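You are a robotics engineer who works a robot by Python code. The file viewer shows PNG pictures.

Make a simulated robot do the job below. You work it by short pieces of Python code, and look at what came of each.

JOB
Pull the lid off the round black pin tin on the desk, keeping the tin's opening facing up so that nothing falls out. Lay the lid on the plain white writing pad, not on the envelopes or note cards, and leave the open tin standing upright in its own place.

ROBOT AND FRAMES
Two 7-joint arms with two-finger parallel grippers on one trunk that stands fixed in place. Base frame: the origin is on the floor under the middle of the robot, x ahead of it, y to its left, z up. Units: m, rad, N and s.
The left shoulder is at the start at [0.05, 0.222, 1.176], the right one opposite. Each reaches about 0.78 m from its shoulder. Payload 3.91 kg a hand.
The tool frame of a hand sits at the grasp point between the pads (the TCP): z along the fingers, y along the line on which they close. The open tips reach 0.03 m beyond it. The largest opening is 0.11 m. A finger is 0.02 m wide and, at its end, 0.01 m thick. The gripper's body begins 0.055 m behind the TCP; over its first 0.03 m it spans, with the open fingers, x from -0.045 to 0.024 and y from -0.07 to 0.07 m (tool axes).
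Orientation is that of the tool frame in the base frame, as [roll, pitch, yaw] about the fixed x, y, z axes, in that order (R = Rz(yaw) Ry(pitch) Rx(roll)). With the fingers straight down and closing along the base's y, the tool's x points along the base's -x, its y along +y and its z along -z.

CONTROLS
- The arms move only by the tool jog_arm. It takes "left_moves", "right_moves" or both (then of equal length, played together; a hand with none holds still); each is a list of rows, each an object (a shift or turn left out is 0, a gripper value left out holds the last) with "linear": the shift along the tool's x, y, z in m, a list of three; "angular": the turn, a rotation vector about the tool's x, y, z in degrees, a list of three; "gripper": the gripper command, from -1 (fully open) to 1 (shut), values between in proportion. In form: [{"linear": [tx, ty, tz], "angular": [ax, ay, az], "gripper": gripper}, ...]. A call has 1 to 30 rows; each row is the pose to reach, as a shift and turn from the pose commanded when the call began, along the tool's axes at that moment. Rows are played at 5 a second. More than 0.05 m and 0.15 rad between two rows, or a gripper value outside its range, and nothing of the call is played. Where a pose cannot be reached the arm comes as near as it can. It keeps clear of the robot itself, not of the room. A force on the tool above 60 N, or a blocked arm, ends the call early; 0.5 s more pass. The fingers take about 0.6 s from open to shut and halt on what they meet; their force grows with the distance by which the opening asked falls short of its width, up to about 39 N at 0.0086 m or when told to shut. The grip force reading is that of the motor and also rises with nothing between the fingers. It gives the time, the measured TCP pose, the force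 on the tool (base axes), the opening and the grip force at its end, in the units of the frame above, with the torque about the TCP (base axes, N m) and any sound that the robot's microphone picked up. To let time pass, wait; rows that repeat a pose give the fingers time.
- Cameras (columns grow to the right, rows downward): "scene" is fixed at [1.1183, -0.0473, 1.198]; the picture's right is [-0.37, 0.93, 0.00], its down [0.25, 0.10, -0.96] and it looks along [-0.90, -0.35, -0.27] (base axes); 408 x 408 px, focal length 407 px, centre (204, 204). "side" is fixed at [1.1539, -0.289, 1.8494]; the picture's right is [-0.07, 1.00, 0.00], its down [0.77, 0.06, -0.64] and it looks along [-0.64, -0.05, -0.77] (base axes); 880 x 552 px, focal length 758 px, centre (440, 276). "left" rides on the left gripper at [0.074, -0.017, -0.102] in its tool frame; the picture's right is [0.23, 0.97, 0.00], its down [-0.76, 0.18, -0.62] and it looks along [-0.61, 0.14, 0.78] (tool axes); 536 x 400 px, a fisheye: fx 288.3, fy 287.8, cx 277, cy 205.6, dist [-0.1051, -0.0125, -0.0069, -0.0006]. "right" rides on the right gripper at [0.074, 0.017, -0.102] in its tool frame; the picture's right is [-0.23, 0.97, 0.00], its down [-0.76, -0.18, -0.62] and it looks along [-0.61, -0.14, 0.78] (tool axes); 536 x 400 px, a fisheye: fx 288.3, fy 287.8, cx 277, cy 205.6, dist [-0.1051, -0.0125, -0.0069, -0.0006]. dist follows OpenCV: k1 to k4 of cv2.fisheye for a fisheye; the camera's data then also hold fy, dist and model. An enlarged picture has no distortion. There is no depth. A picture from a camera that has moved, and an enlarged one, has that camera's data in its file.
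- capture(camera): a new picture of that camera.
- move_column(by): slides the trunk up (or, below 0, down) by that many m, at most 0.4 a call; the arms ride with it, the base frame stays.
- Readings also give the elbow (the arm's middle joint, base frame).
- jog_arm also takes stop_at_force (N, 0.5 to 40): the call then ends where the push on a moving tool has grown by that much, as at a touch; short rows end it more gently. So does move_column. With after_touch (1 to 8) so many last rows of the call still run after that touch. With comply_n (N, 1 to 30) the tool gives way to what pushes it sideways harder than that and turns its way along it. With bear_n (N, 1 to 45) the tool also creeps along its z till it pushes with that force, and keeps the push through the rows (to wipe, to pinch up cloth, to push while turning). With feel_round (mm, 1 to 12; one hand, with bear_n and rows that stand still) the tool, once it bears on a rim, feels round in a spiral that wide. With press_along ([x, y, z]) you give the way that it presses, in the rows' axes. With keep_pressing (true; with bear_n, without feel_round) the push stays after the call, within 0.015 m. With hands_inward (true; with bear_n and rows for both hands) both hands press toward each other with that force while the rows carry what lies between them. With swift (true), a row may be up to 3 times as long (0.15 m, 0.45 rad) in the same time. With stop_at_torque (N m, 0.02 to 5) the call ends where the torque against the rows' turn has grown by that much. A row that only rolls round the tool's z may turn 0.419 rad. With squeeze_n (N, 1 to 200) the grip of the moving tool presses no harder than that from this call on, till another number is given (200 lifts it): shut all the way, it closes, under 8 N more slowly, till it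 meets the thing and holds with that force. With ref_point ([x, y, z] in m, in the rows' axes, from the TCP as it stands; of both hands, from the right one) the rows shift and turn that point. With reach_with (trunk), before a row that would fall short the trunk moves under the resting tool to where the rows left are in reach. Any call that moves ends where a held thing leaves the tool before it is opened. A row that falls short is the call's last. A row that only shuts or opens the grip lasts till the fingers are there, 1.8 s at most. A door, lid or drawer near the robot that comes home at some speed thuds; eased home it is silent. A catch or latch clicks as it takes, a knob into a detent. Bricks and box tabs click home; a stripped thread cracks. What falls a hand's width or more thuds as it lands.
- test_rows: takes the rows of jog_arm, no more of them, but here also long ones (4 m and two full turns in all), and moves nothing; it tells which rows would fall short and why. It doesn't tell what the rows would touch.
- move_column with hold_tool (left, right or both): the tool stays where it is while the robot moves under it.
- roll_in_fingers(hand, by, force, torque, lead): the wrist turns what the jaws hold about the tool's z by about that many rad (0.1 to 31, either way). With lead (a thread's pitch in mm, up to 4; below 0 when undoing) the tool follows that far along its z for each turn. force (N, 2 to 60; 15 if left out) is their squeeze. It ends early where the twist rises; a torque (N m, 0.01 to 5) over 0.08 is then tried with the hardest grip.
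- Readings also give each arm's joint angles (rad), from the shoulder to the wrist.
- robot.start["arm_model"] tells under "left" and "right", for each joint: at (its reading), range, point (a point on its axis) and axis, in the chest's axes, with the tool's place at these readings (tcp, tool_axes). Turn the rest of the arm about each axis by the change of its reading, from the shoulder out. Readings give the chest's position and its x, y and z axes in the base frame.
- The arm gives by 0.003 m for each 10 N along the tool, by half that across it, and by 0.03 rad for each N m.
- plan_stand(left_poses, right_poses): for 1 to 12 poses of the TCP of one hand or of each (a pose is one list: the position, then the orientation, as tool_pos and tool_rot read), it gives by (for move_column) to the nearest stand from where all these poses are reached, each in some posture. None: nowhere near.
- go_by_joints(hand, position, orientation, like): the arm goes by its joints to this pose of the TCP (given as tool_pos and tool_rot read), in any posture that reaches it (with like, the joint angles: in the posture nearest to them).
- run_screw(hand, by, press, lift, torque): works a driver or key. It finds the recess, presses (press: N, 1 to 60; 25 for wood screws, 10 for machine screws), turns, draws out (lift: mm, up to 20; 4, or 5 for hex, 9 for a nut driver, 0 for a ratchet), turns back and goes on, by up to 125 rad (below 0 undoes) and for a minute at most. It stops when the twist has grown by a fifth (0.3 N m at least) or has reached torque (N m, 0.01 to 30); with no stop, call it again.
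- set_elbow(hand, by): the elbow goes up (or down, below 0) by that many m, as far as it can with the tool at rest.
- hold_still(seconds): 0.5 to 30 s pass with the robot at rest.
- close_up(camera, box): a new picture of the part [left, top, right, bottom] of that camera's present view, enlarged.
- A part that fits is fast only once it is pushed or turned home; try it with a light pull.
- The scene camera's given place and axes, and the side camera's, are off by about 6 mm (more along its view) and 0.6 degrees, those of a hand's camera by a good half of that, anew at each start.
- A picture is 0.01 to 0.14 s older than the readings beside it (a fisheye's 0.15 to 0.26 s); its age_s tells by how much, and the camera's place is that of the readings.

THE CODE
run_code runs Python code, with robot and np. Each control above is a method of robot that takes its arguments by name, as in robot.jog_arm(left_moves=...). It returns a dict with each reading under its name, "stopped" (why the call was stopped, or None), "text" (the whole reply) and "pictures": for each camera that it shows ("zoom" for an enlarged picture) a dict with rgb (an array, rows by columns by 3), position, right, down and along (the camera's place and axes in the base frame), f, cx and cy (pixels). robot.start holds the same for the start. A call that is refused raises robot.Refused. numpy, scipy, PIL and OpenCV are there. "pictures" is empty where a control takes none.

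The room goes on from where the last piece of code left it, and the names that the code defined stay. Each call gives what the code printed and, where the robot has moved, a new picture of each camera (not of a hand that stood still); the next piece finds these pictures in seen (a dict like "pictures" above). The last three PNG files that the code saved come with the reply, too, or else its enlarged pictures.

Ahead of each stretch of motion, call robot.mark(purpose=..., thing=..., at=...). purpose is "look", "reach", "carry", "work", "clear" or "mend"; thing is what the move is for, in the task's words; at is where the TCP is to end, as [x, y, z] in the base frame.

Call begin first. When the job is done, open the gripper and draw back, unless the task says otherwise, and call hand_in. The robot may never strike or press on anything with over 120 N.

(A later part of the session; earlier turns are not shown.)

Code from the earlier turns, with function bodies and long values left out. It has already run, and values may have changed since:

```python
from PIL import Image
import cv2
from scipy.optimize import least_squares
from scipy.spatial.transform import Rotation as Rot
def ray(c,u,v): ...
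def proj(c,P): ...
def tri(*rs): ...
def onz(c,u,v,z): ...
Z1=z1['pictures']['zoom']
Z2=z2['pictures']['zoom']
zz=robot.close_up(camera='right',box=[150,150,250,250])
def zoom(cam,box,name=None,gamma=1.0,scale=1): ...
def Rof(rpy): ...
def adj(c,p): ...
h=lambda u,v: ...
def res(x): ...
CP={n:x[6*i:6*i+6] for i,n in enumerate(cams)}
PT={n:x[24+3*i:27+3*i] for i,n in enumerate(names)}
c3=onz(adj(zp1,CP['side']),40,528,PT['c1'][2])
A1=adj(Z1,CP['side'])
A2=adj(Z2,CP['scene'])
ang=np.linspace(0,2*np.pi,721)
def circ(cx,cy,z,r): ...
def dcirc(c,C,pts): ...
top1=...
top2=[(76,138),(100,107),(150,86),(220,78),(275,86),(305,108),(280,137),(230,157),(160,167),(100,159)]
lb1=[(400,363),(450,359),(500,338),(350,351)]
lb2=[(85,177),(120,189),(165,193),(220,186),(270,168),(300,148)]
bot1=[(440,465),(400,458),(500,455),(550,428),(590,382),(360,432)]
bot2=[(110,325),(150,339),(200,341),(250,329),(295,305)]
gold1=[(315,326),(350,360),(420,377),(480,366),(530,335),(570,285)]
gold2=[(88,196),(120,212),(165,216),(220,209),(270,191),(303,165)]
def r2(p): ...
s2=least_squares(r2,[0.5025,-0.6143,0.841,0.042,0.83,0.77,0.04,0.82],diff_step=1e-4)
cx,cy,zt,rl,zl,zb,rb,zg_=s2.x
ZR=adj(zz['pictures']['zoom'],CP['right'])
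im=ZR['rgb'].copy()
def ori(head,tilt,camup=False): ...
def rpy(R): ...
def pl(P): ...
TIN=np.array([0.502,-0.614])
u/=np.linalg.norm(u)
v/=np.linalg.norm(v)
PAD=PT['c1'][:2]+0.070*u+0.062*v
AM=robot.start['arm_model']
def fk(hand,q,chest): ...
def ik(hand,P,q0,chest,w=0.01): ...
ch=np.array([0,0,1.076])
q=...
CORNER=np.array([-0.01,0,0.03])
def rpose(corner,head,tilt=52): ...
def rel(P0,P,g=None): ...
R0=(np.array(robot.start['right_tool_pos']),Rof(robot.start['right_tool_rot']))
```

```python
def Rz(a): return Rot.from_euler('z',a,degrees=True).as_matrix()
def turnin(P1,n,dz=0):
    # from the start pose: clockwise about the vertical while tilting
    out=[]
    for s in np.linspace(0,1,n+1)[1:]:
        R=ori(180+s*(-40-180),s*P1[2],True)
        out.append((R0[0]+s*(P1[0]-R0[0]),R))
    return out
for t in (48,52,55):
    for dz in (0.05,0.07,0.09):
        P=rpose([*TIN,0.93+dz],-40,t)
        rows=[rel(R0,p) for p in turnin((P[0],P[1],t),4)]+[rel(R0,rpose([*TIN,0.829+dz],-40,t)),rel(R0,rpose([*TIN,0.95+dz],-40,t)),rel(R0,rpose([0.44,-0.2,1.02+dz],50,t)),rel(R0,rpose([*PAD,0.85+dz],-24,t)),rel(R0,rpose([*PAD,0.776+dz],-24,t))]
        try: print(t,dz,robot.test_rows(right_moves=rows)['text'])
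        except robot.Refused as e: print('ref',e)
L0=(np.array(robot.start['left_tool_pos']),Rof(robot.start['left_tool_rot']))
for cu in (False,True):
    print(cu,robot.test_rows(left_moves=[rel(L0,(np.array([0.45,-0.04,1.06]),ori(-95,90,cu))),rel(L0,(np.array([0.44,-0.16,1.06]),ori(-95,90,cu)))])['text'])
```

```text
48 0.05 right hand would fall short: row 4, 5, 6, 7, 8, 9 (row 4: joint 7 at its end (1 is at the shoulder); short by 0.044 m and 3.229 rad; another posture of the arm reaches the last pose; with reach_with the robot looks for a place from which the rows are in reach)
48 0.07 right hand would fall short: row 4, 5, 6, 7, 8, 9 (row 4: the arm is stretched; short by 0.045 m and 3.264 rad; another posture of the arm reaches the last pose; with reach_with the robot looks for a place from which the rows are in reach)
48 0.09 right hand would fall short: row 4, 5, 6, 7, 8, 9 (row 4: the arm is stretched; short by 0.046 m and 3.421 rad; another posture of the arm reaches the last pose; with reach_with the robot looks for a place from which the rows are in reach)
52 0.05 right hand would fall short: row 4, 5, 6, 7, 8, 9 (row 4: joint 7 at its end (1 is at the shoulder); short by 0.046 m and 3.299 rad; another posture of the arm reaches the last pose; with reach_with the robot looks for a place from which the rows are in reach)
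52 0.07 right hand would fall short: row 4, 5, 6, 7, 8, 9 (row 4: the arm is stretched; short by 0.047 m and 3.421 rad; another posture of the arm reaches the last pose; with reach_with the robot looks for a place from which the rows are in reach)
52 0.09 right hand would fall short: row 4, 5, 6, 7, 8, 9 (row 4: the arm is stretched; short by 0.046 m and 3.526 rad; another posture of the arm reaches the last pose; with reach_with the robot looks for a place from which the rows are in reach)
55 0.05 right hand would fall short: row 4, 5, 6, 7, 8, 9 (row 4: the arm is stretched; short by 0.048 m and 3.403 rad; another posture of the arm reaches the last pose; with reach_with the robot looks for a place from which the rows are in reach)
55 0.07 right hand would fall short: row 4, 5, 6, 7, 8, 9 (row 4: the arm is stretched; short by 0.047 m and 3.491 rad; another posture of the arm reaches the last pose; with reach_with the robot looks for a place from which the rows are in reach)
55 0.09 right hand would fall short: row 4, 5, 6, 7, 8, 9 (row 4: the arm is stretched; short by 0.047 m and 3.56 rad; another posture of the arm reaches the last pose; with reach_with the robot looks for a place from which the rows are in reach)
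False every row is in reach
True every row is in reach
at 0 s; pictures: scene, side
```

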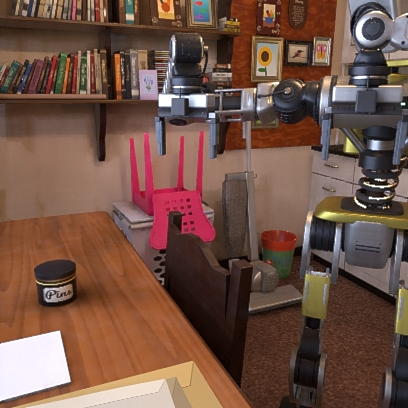

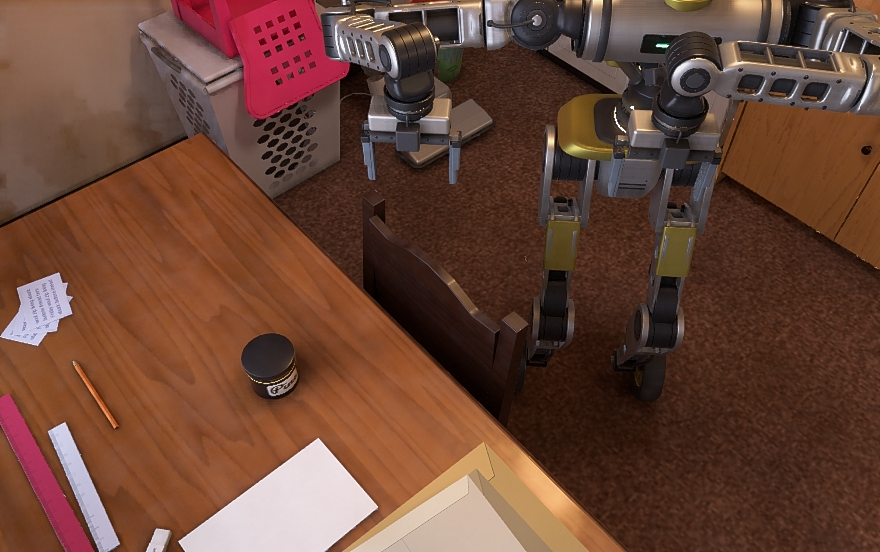

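```python
def rows_of(P0,poses,grips=None):
    out=[];prev=np.zeros(3)
    for i,P in enumerate(poses):
        d=rel(P0,P,None if grips is None else grips[i]);a=np.array(d['angular']);n=np.linalg.norm(a)
        if n>1e-6:
            b=a*(n-360)/n
            if np.linalg.norm(b-prev)<np.linalg.norm(a-prev): a=b
        prev=a;d['angular']=[float(k) for k in a];out.append(d)
    return out
def turnin(p1,t,ss):
    return [(R0[0]+s*(p1-R0[0]),ori(-40,s*t,True)@Rz(-220*(1-s))) for s in ss]
print(np.abs(turnin(R0[0],50,[0])[0][1]-R0[1]).max())
for t in (48,52,55):
    for dz in (0.05,0.07,0.09):
        P=rpose([*TIN,0.93+dz],-40,t)
        ps=turnin(P[0],t,np.linspace(0,1,9)[1:])+[rpose([*TIN,0.829+dz],-40,t),rpose([*TIN,0.95+dz],-40,t),rpose([*PAD,0.85+dz],-24,t),rpose([*PAD,0.776+dz],-24,t)]
        try: print(t,dz,robot.test_rows(right_moves=rows_of(R0,ps))['text'])
        except robot.Refused as e: print('ref',e)
```

```text
0.0010003507203315356
48 0.05 every row is in reach
48 0.07 every row is in reach
48 0.09 every row is in reach
52 0.05 every row is in reach
52 0.07 every row is in reach
52 0.09 every row is in reach
55 0.05 every row is in reach
55 0.07 every row is in reach
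55 0.09 every row is in reach
at 0 s; pictures: scene, side
```

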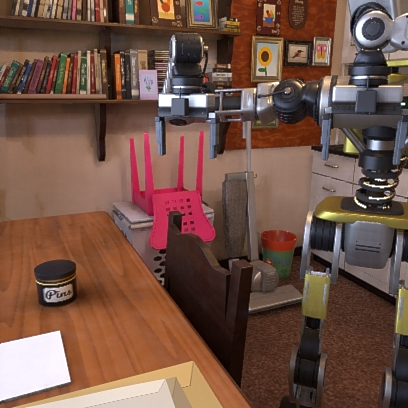

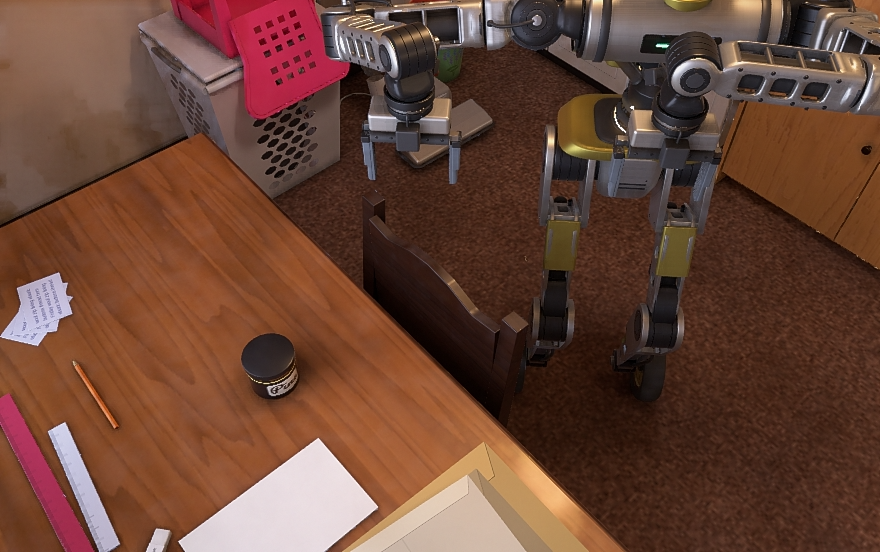

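```python
def prof(n,ramp=3):
    w=np.minimum(np.minimum(np.arange(1,n+1),np.arange(n,0,-1))/(ramp+1),1.0)
    return np.cumsum(w)/w.sum()
def pose(r,hand): return (np.array(r[hand+'_tool_pos']),Rof(r[hand+'_tool_rot']))
def steps(rows):
    L=np.array([[0,0,0]]+[r['linear'] for r in rows]);A=np.radians([[0,0,0]]+[r['angular'] for r in rows])
    return np.linalg.norm(np.diff(L,axis=0),axis=1).max(),np.linalg.norm(np.diff(A,axis=0),axis=1).max()
TILT=50
G=rpose([*TIN,0.8295],-40,TILT)
PRE=(G[0]-0.065*G[1][:,2]+[0,0,0.005],G[1])
robot.mark(purpose='reach',thing='lid of the pin tin',at=[float(a) for a in PRE[0]])
r=robot.move_column(by=-0.07);print(r['text'])
R0=pose(r,'right')
ss=prof(30,1)
ps=turnin(PRE[0],TILT,ss)
ps=[(p+np.array([0,0,0.03*np.sin(np.pi*s)]),R) for (p,R),s in zip(ps,ss)]
rows=rows_of(R0,ps);print(steps(rows))
t=robot.test_rows(right_moves=rows)['text'];print(t)
if t.startswith('every'):
    r=robot.jog_arm(right_moves=rows);print(r['text']);print(PRE[0],rpy(PRE[1]))
```

```text
time: 1.4
left_tool_pos: [0.3382, -0.0435, 1.0383]
left_tool_rot: [3.141, -0.001, -3.141]
left_force: [0.4, 0.6, 0.1]
left_ft_torque: [-0.01, 0.02, 0.02]
left_width: 0.1101
left_finger_force: 0.0
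left_joint angles: [1.895, 0.143, -1.497, 1.731, -1.234, 1.634, -1.531]
left_elbow: [0.3312, 0.244, 1.202]
right_tool_pos: [0.3121, -0.3974, 1.0227]
right_tool_rot: [3.141, 0.001, 3.141]
right_force: [-0.3, 0.2, 0.5]
right_ft_torque: [-0.01, -0.03, -0.03]
right_width: 0.1099
right_finger_force: 0.0
right_joint angles: [0.482, 1.463, -0.033, 2.077, -1.431, 2.011, -2.574]
right_elbow: [0.0802, -0.5177, 1.0849]
trunk travel left (down, up): [-0.348, 0.135]
chest position: [-0.0009, 0.0004, 1.1073]
chest axes: [[1.0, 0.0, 0.0002], [0.0, 1.0, -0.0001], [-0.0002, 0.0001, 1.0]]
(np.float64(0.010629630099273663), np.float64(0.1760201605922829))
every row is in reach
time: 7.9
left_tool_pos: [0.3393, -0.0436, 1.0379]
left_tool_rot: [3.141, -0.001, -3.141]
left_force: [0.8, -0.9, 0.5]
left_ft_torque: [0.0, 0.01, 0.0]
left_width: 0.1101
left_finger_force: 0.0
left_joint angles: [1.89, 0.143, -1.503, 1.737, -1.241, 1.627, -1.527]
left_elbow: [0.3331, 0.2473, 1.2026]
right_tool_pos: [0.4516, -0.5684, 0.9018]
right_tool_rot: [3.134, -0.875, -0.694]
right_force: [-0.5, -0.2, -1.1]
right_ft_torque: [-0.06, -0.02, -0.01]
right_width: 0.1099
right_finger_force: 0.1
right_joint angles: [0.438, 1.581, -0.735, 1.805, -2.536, 0.908, 1.381]
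right_elbow: [0.0659, -0.5213, 1.1085]
right joints allow a turn about the tool's z of: [1.571, -4.363]
trunk travel left (down, up): [-0.348, 0.135]
chest position: [0.0008, -0.0001, 1.1105]
chest axes: [[1.0, 0.0, 0.0], [0.0, 1.0, 0.0], [0.0, 0.0, 1.0]]
[ 0.4512 -0.5714  0.9032] [ 3.1416 -0.8727 -0.6981]
at 8 s; pictures: scene, right, left, side
```

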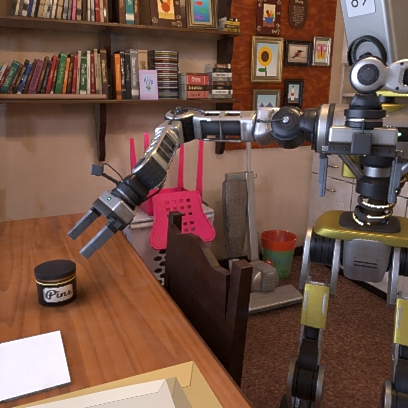

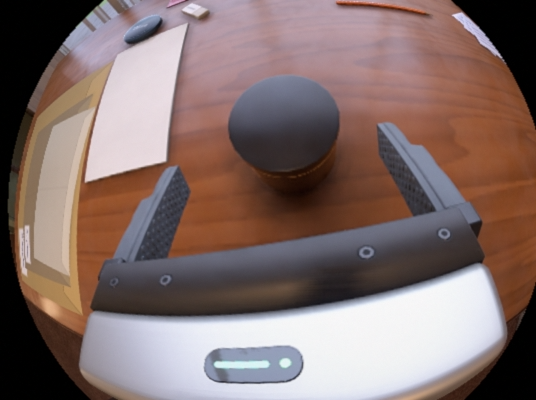

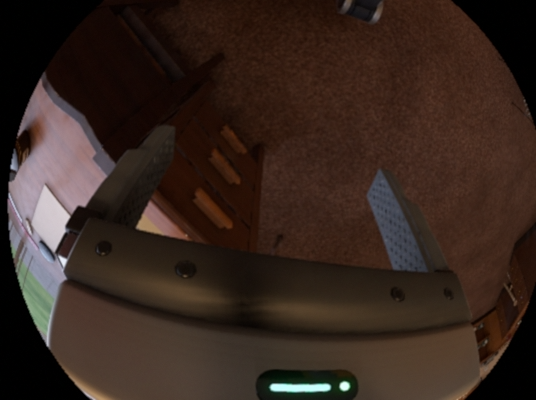

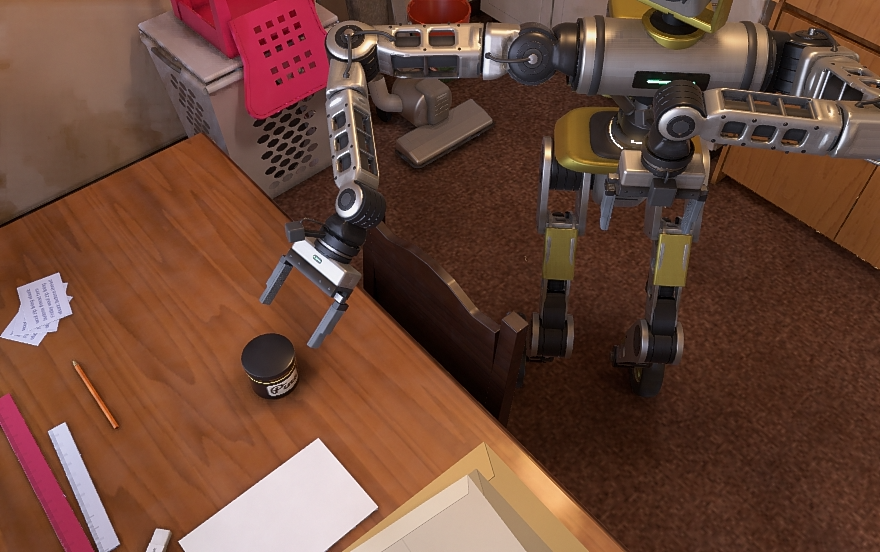

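```python
RP=pose(r,'right')
za=zoom('right',[160,50,420,240]);zb_=zoom('scene',[25,205,135,315]);zc_=zoom('side',[225,265,365,405])
def fingers(P,w):
    pts=[]
    for s in(-1,1):
        for x_,z_ in((-0.01,0.03),(0.01,0.03),(-0.01,-0.03),(0.01,-0.03)): pts.append(P[0]+P[1]@[x_,s*w/2,z_])
    return np.array(pts)
def overlay(c,name,circs=(),pts=(),k=1,gamma=0.8):
    im=np.clip(255*(c['rgb']/255.)**gamma,0,255).astype(np.uint8)
    im=cv2.resize(im,None,fx=k,fy=k,interpolation=cv2.INTER_CUBIC)
    for C in circs:
        for q in proj(c,C)[::10]: cv2.circle(im,(int(round(q[0]*k)),int(round(q[1]*k))),1,(0,255,0),-1)
    if len(pts):
        for q in proj(c,pts): cv2.circle(im,(int(round(q[0]*k)),int(round(q[1]*k))),2,(255,0,0),-1)
    Image.fromarray(im).save(name+'.png')
CS=[circ(cx,cy,zt,rl),circ(cx,cy,zl,rl),circ(cx,cy,zb,rb)]
overlay(za,'a',CS,fingers(RP,.11),2)
overlay(adj(zb_,CP['scene']),'b',CS,fingers(RP,.11),2)
overlay(adj(zc_,CP['side']),'c',CS,fingers(RP,.11),1)
print(za['rgb'].shape,za['f'])
```

```text
(536, 536, 3) 443.7
at 8 s; pictures: a.png, b.png, c.png
```

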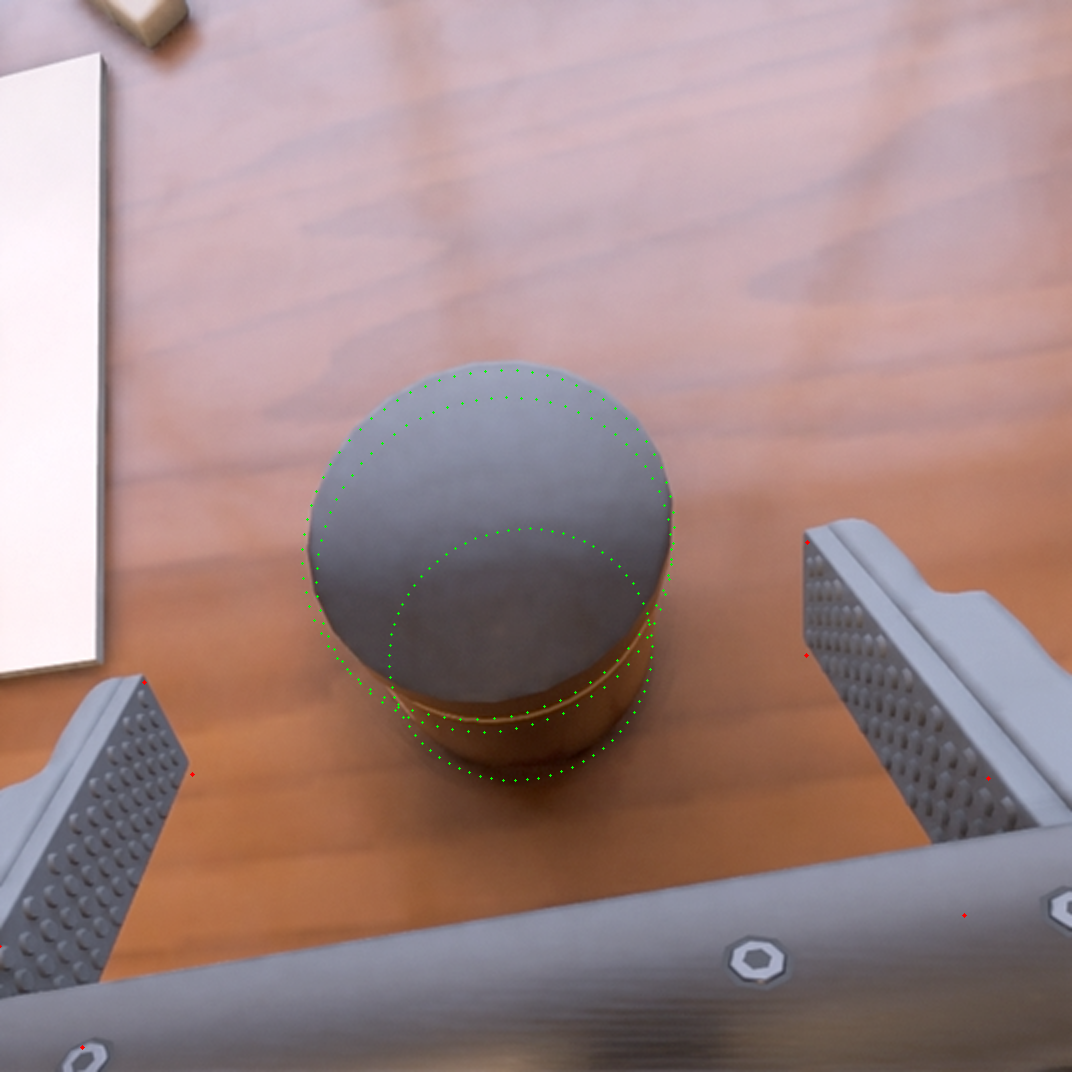

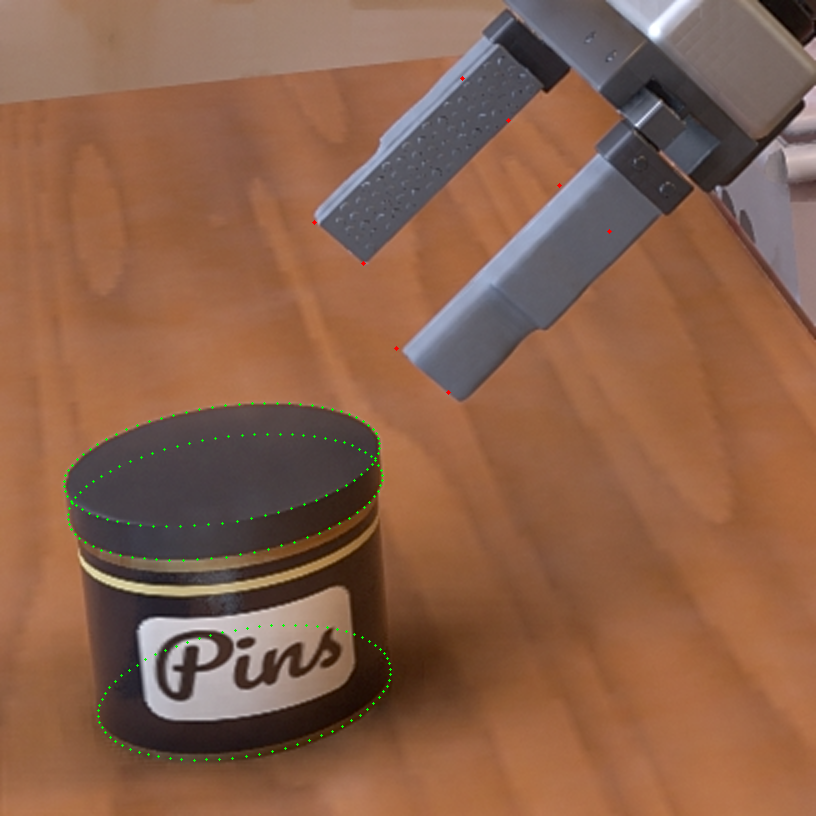

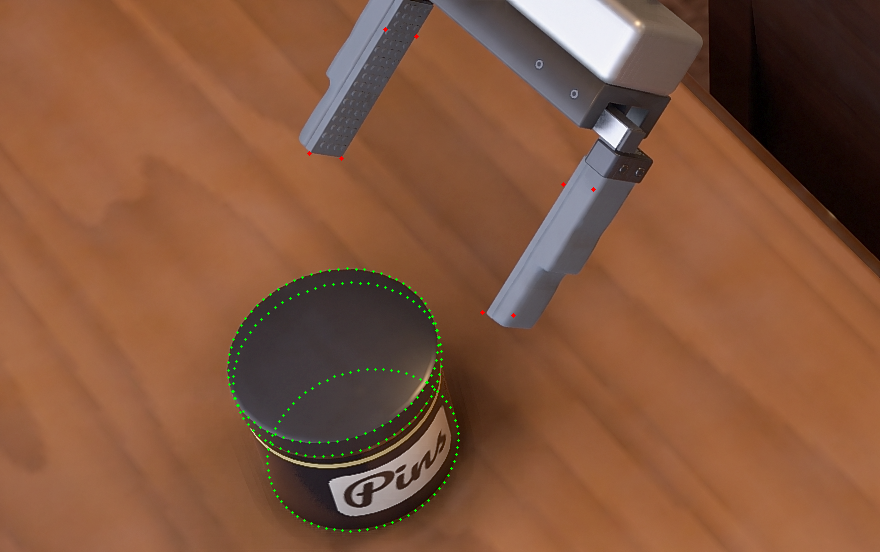

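```python
def lerp(A,B,s):
    return (A[0]+s*(B[0]-A[0]),A[1]@Rot.from_rotvec(s*Rot.from_matrix(A[1].T@B[1]).as_rotvec()).as_matrix())
def brief(r,keys=('tool_pos','tool_rot','force','ft_torque','width','finger_force','elbow','joint angles')):
    print('t',r['time'],'stopped',r['stopped'],'chest',r['chest position'])
    for hnd in('right','left'): print(hnd,{k:r.get(hnd+'_'+k) for k in keys})
    ex=[l for l in r['text'].split('\n') if not l.startswith(('left_','right_','time','chest','trunk'))]
    print(ex)
G=rpose([TIN[0]+0.0005,TIN[1]-0.0004,0.829],-40,TILT)
robot.mark(purpose='reach',thing='lid of the pin tin',at=[float(a) for a in G[0]])
ss=prof(7,2)
ps=[lerp(RP,G,s) for s in ss]+[G]*3
gs=list(-1+0.15*ss)+[-0.7,-0.5,1]
r=robot.jog_arm(right_moves=rows_of(RP,ps,gs));brief(r);print(G[0],rpy(G[1]))
RP=pose(r,'right')
za=zoom('right',[160,70,420,260]);zb_=zoom('scene',[20,225,110,315]);zc_=zoom('side',[225,305,335,405])
overlay(za,'a',[],[],2);overlay(adj(zb_,CP['scene']),'b',CS,fingers(RP,r['right_width']),2);overlay(adj(zc_,CP['side']),'c',CS,fingers(RP,r['right_width']),1)
```

```text
t 10.5 stopped None chest [0.0008, -0.0001, 1.1105]
right {'tool_pos': [0.4896, -0.6037, 0.8557], 'tool_rot': [-3.134, -0.872, -0.703], 'force': [0.2, 0.0, -0.9], 'ft_torque': [0.0, 0.04, -0.01], 'width': 0.0829, 'finger_force': 37.6, 'elbow': [0.0979, -0.5124, 1.0515], 'joint angles': [0.482, 1.361, -0.724, 1.497, -2.567, 0.805, 1.197]}
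left {'tool_pos': [0.3392, -0.0436, 1.0379], 'tool_rot': [3.141, -0.001, -3.141], 'force': [0.9, -0.3, 0.3], 'ft_torque': [0.02, 0.01, -0.02], 'width': 0.1101, 'finger_force': 0.1, 'elbow': [0.3331, 0.2473, 1.2026], 'joint angles': [1.89, 0.143, -1.503, 1.737, -1.241, 1.627, -1.527]}
["right joints allow a turn about the tool's z of: [2.618, -4.363]"]
[ 0.4898 -0.6038  0.8559] [ 3.1416 -0.8727 -0.6981]
at 11 s; pictures: scene, right, side, a.png, b.png, c.png
```

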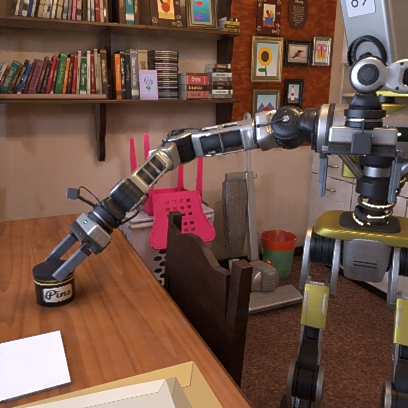

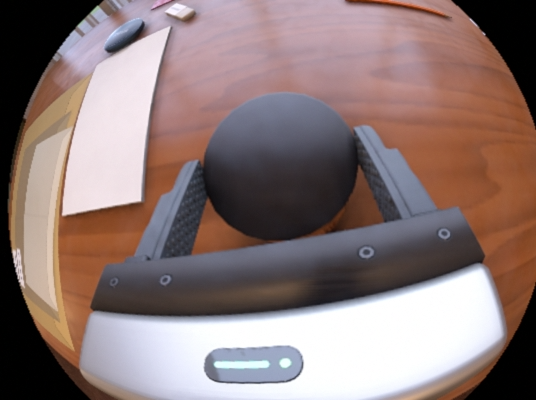

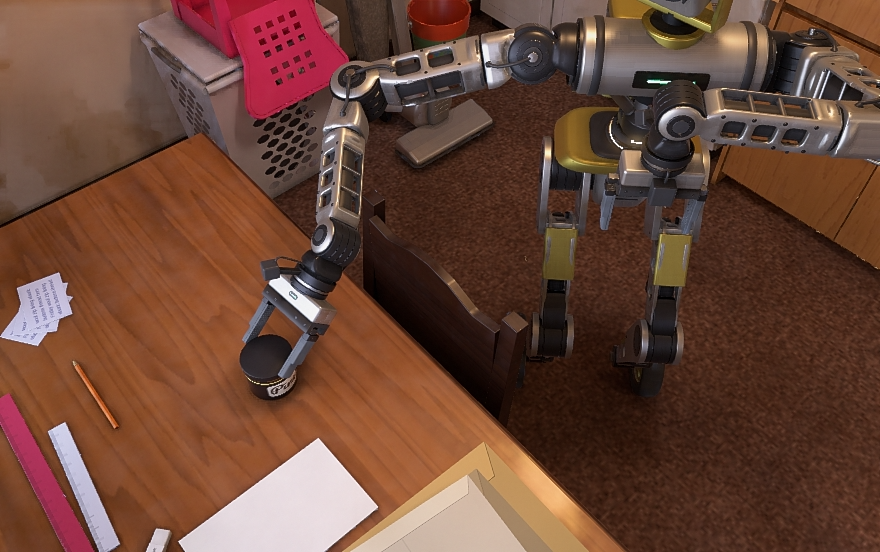

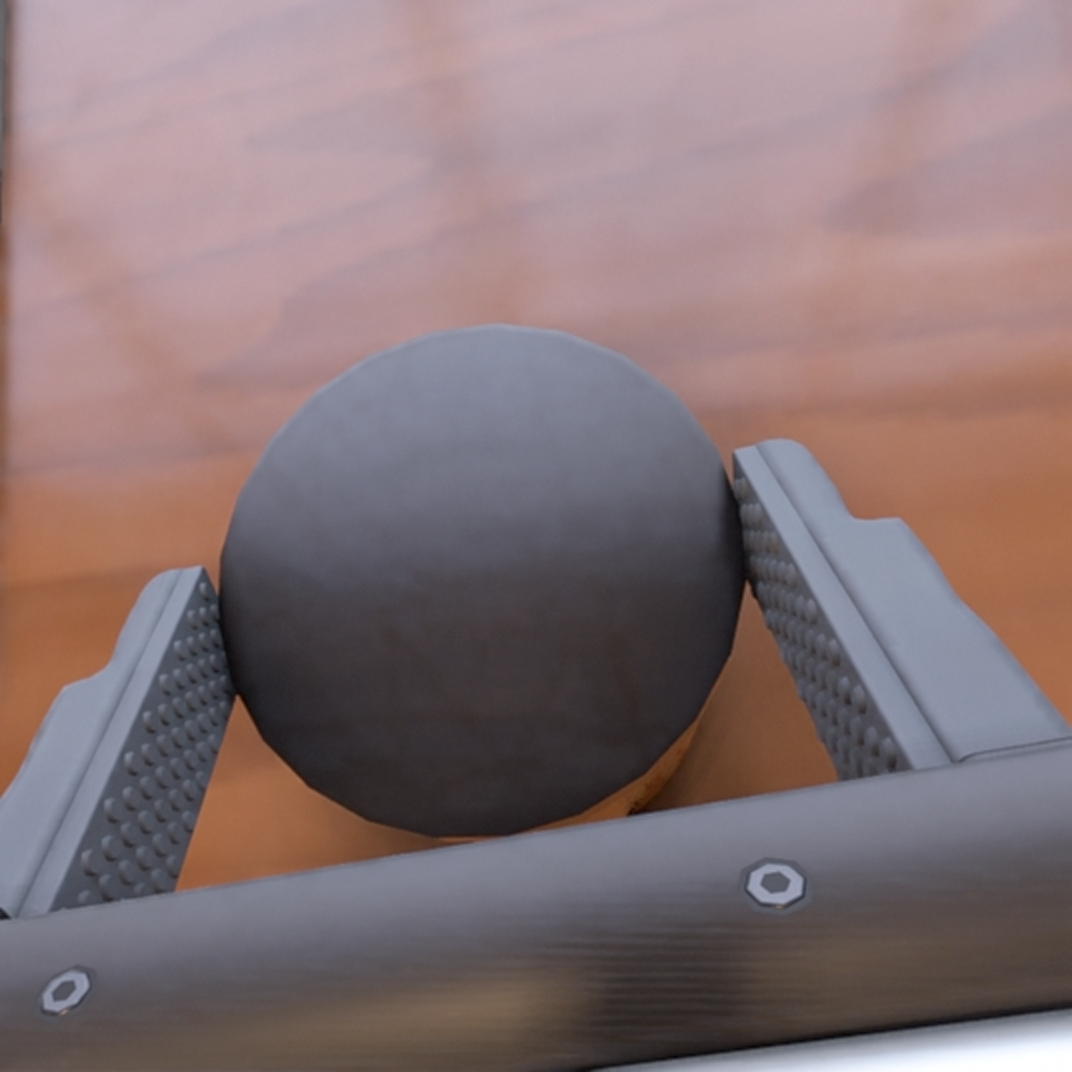

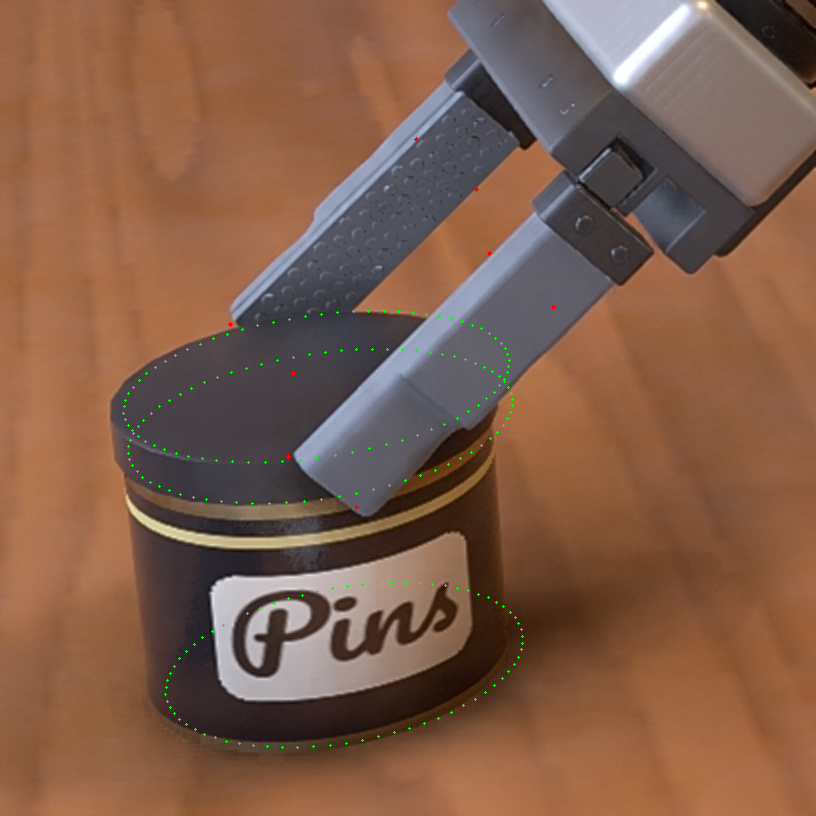

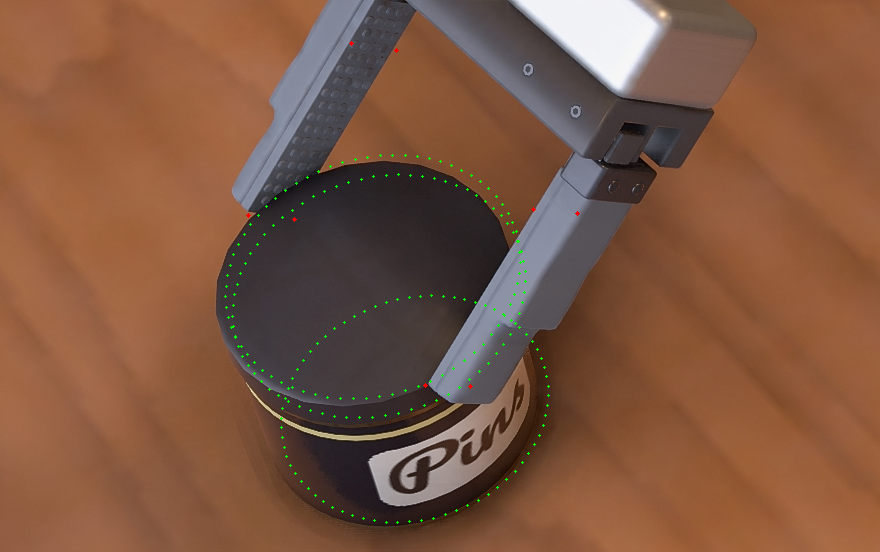

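```python
G1=RP
UP=(RP[0]+[0,0,0.02],RP[1])
robot.mark(purpose='carry',thing='pin tin, by its lid, toward the left hand',at=[float(a) for a in UP[0]])
r=robot.jog_arm(right_moves=rows_of(RP,[lerp(RP,UP,s) for s in prof(4,2)]));brief(r)
RP=pose(r,'right')
za2=zoom('right',[160,70,420,260]);zb_=zoom('scene',[15,220,105,310]);zc_=zoom('side',[220,300,330,400])
sh=np.array([0.0027,-0.0022,RP[0][2]-G1[0][2]])
CS2=[c+sh for c in CS]
overlay(za2,'a',[],[],2);overlay(adj(zb_,CP['scene']),'b',CS2,fingers(RP,r['right_width']),2);overlay(adj(zc_,CP['side']),'c',CS2,fingers(RP,r['right_width']),1)
```

```text
t 11.6 stopped None chest [0.0009, -0.0001, 1.1105]
right {'tool_pos': [0.4888, -0.6043, 0.8758], 'tool_rot': [-3.133, -0.87, -0.703], 'force': [-0.3, 0.0, -0.9], 'ft_torque': [0.0, 0.02, 0.0], 'width': 0.0828, 'finger_force': 38.2, 'elbow': [0.0937, -0.5123, 1.0571], 'joint angles': [0.503, 1.389, -0.709, 1.525, -2.524, 0.838, 1.162]}
left {'tool_pos': [0.3393, -0.0436, 1.0379], 'tool_rot': [3.141, -0.001, -3.141], 'force': [-0.1, -0.1, 0.2], 'ft_torque': [0.0, -0.01, 0.0], 'width': 0.1101, 'finger_force': 0.1, 'elbow': [0.3331, 0.2473, 1.2026], 'joint angles': [1.89, 0.143, -1.503, 1.737, -1.241, 1.627, -1.527]}
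["right joints allow a turn about the tool's z of: [2.618, -4.189]"]
at 12 s; pictures: scene, right, side, a.png, b.png, c.png
```

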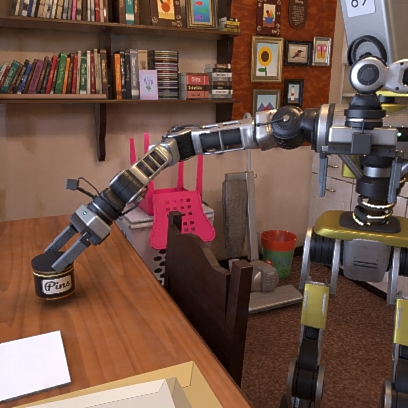

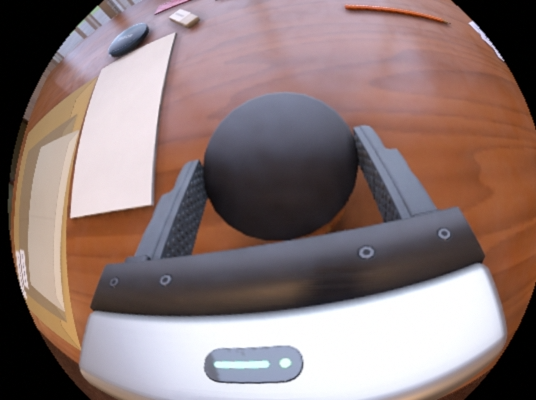

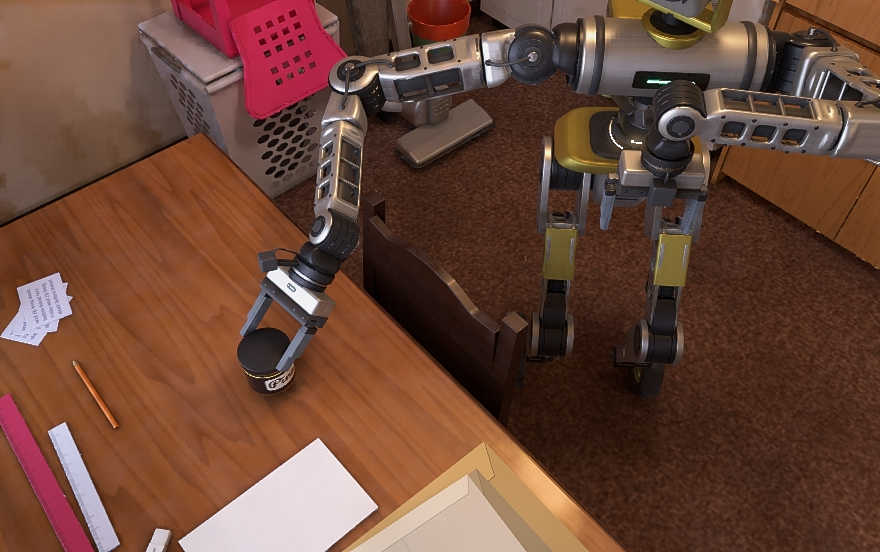

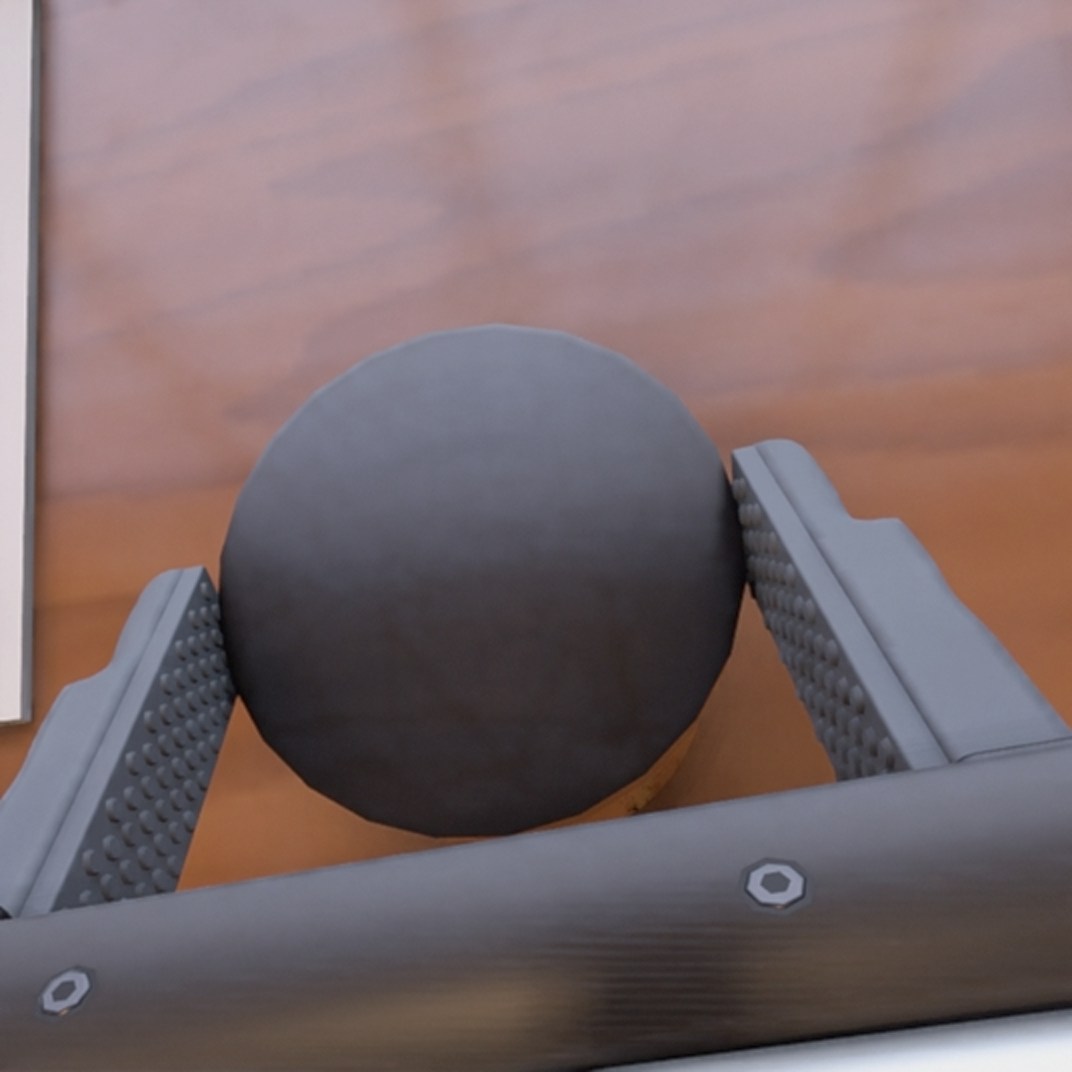

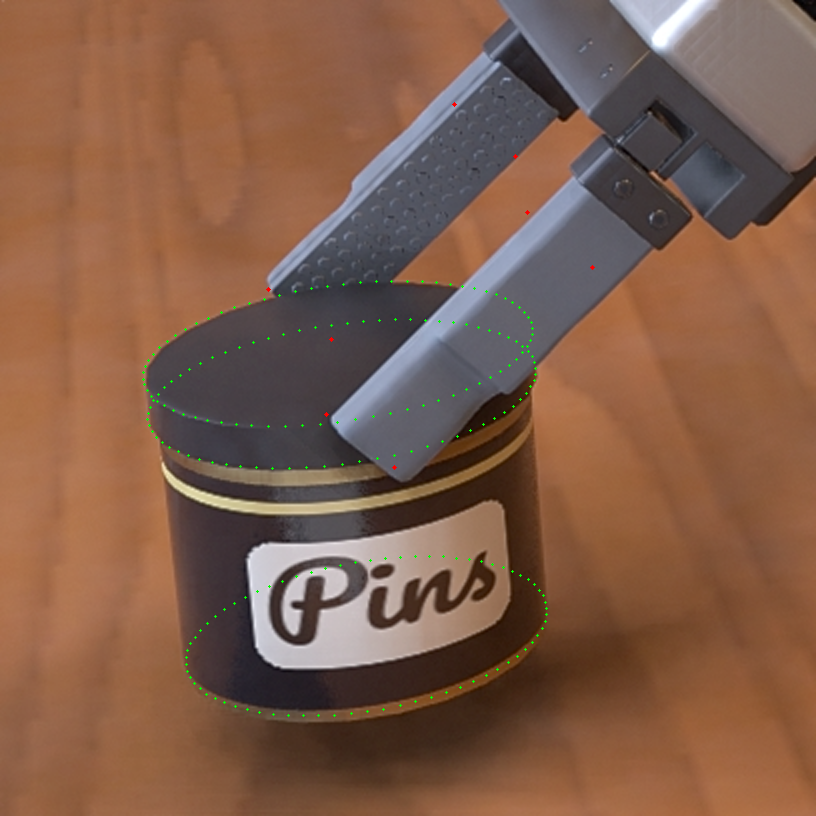

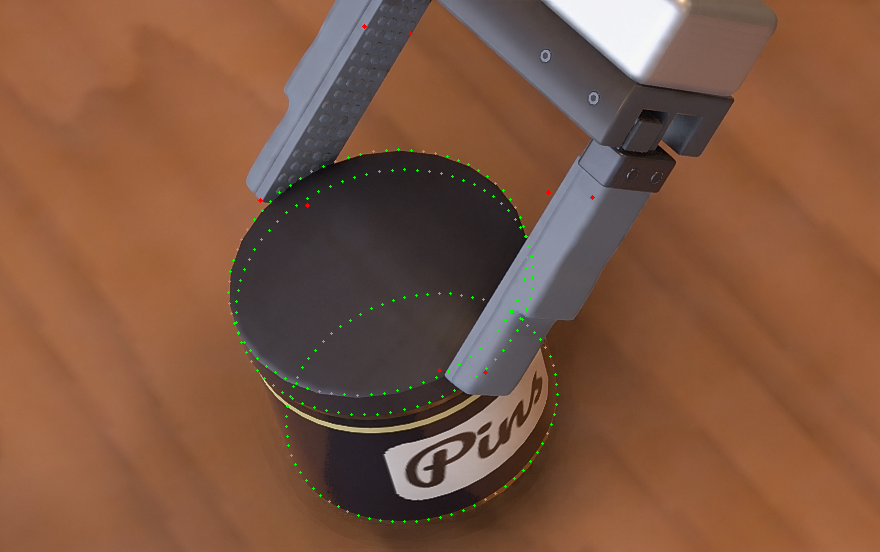

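```python
LP=pose(r,'left')
LIDTOP_T=RP[1].T@(np.array([0.5043,-0.6168,0.8624])-RP[0]);print('lid top in tool',LIDTOP_T)
UP_T=RP[1].T@np.array([0,0,1.])
H=0.0722
def lidpose(top,head):
    R=ori(head,TILT,True);return (np.array(top)-R@LIDTOP_T,R)
def bez(P,s):
    P=[np.array(p,float) for p in P]
    while len(P)>1: P=[(1-s)*a+s*b for a,b in zip(P,P[1:])]
    return P[0]
MEET=np.array([0.44,-0.17,1.037]);HR=50;HL=-100
top0=RP[0]+RP[1]@LIDTOP_T
n=22;ss=prof(n,3)
rp=[lidpose(bez([top0,top0+[0,0.03,0.13],MEET+[0.04,-0.2,0.01],MEET],s),-40+(HR+40)*s) for s in ss]
RL=ori(HL,90,True)
LG=(MEET-[0,0,H-0.019]-0.008*RL[:,2],RL)
LPRE=(LG[0]-0.08*RL[:,2],RL)
lp=[lerp(LP,LPRE,s) for s in ss]
rr=rows_of(RP,rp);lr=rows_of(LP,lp);print(steps(rr),steps(lr))
t=robot.test_rows(right_moves=rr,left_moves=lr)['text'];print(t)
t2=robot.test_rows(right_moves=rr+[rr[-1]],left_moves=rows_of(LP,lp+[LG]))['text'];print(t2)
for P in rp[::3]: print(P[0]+P[1]@LIDTOP_T-[0,0,H])
if t.startswith('every') and t2.startswith('every'):
    robot.mark(purpose='carry',thing='pin tin, to the left hand',at=[float(a) for a in rp[-1][0]])
    r=robot.jog_arm(right_moves=rr,left_moves=lr);brief(r);print(rp[-1][0],rpy(rp[-1][1]),LPRE[0],rpy(RL))
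```

```text
lid top in tool [ 0.0026 -0.0003  0.0239]
(np.float64(0.030899447713204534), np.float64(0.08267366074238881)) (np.float64(0.007052913228039986), np.float64(0.10505741323136164))
every row is in reach
every row is in reach
[ 0.5043 -0.6155  0.7953]
[ 0.5031 -0.5957  0.8376]
[ 0.4984 -0.5487  0.8844]
[ 0.4905 -0.4826  0.9204]
[ 0.4795 -0.4022  0.9458]
[ 0.4657 -0.3122  0.9609]
[ 0.4492 -0.2176  0.966 ]
[ 0.44   -0.17    0.9648]
t 16.5 stopped None chest [0.0012, 0.0001, 1.1088]
right {'tool_pos': [0.4284, -0.1857, 1.0504], 'tool_rot': [-3.135, -0.872, 0.867], 'force': [0.1, -0.2, -0.1], 'ft_torque': [-0.02, 0.02, 0.0], 'width': 0.0828, 'finger_force': 37.8, 'elbow': [0.1671, -0.4843, 1.0377], 'joint angles': [0.894, 1.136, -0.529, 2.197, -1.592, 1.185, 0.047]}
left {'tool_pos': [0.4543, -0.0825, 0.9836], 'tool_rot': [-1.926, -1.566, -2.962], 'force': [-0.7, -0.1, -0.1], 'ft_torque': [0.0, -0.03, 0.0], 'width': 0.1101, 'finger_force': 0.0, 'elbow': [0.2938, 0.3179, 0.9659], 'joint angles': [1.018, 0.387, -1.145, 1.415, -0.618, 0.859, -1.449]}
["left joints allow a turn about the tool's z of: [1.745, -5.411]", "right joints allow a turn about the tool's z of: [2.967, -2.967]"]
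solution.py:74: UserWarning: Gimbal lock detected. Setting third angle to zero since it is not possible to uniquely determine all angles.
[ 0.4274 -0.1855  1.0503] [ 3.1416 -0.8727  0.8727] [ 0.4553 -0.0833  0.9838] [ 1.3963 -1.5708  0.    ]
at 16 s; pictures: scene, right, left, side
```

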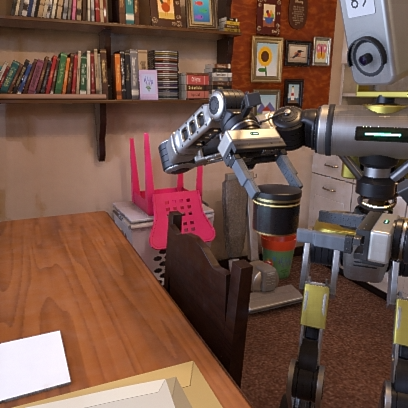

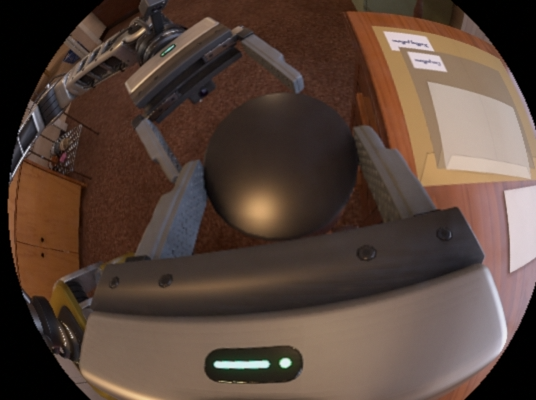

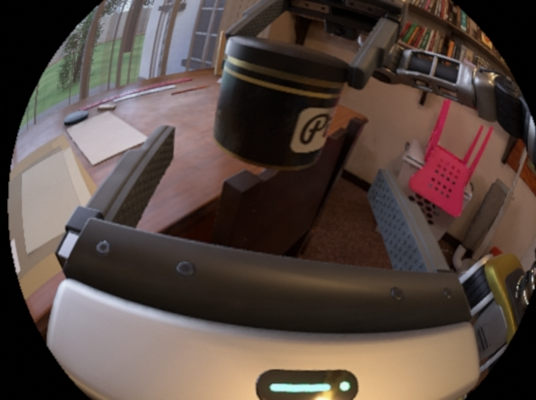

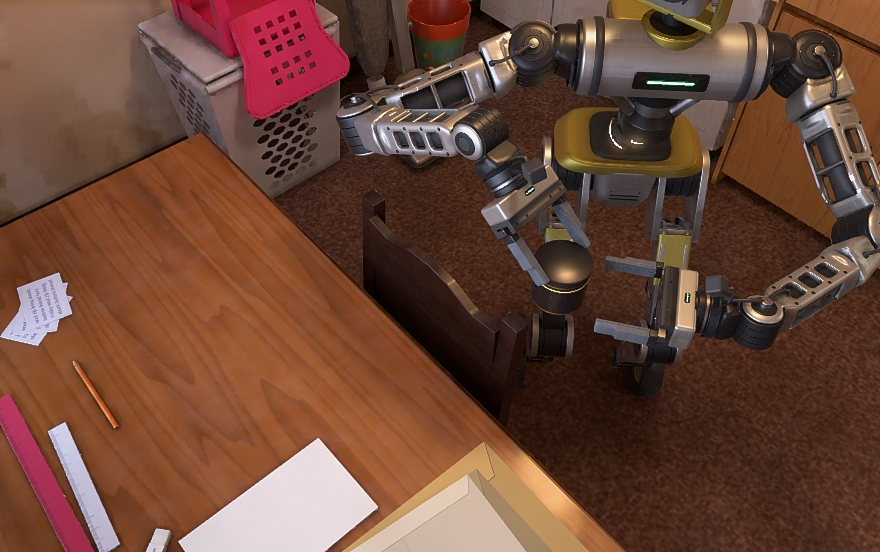

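```python
RP=pose(r,'right');LP=pose(r,'left')
top=RP[0]+RP[1]@LIDTOP_T;print(top,RP[1]@UP_T,LP[1].T@(top-LP[0]))
def tinc(top): return [circ(top[0],top[1],top[2],0.0415),circ(top[0],top[1],top[2]-0.01,0.0415),circ(top[0],top[1],top[2]-H,0.0395)]
za=zoom('left',[150,10,430,250]);zb_=zoom('scene',[230,150,370,290]);zc_=zoom('side',[500,210,700,360])
F=np.r_[fingers(RP,r['right_width']),fingers(LP,.11)]
overlay(za,'a',tinc(top),F,2,0.6);overlay(adj(zb_,CP['scene']),'b',tinc(top),F,2);overlay(adj(zc_,CP['side']),'c',tinc(top),F,1)
```

```text
[ 0.441  -0.1702  1.037 ] [-0.0023 -0.0007  1.    ] [ 0.0536 -0.0024  0.0886]
at 16 s; pictures: a.png, b.png, c.png
```

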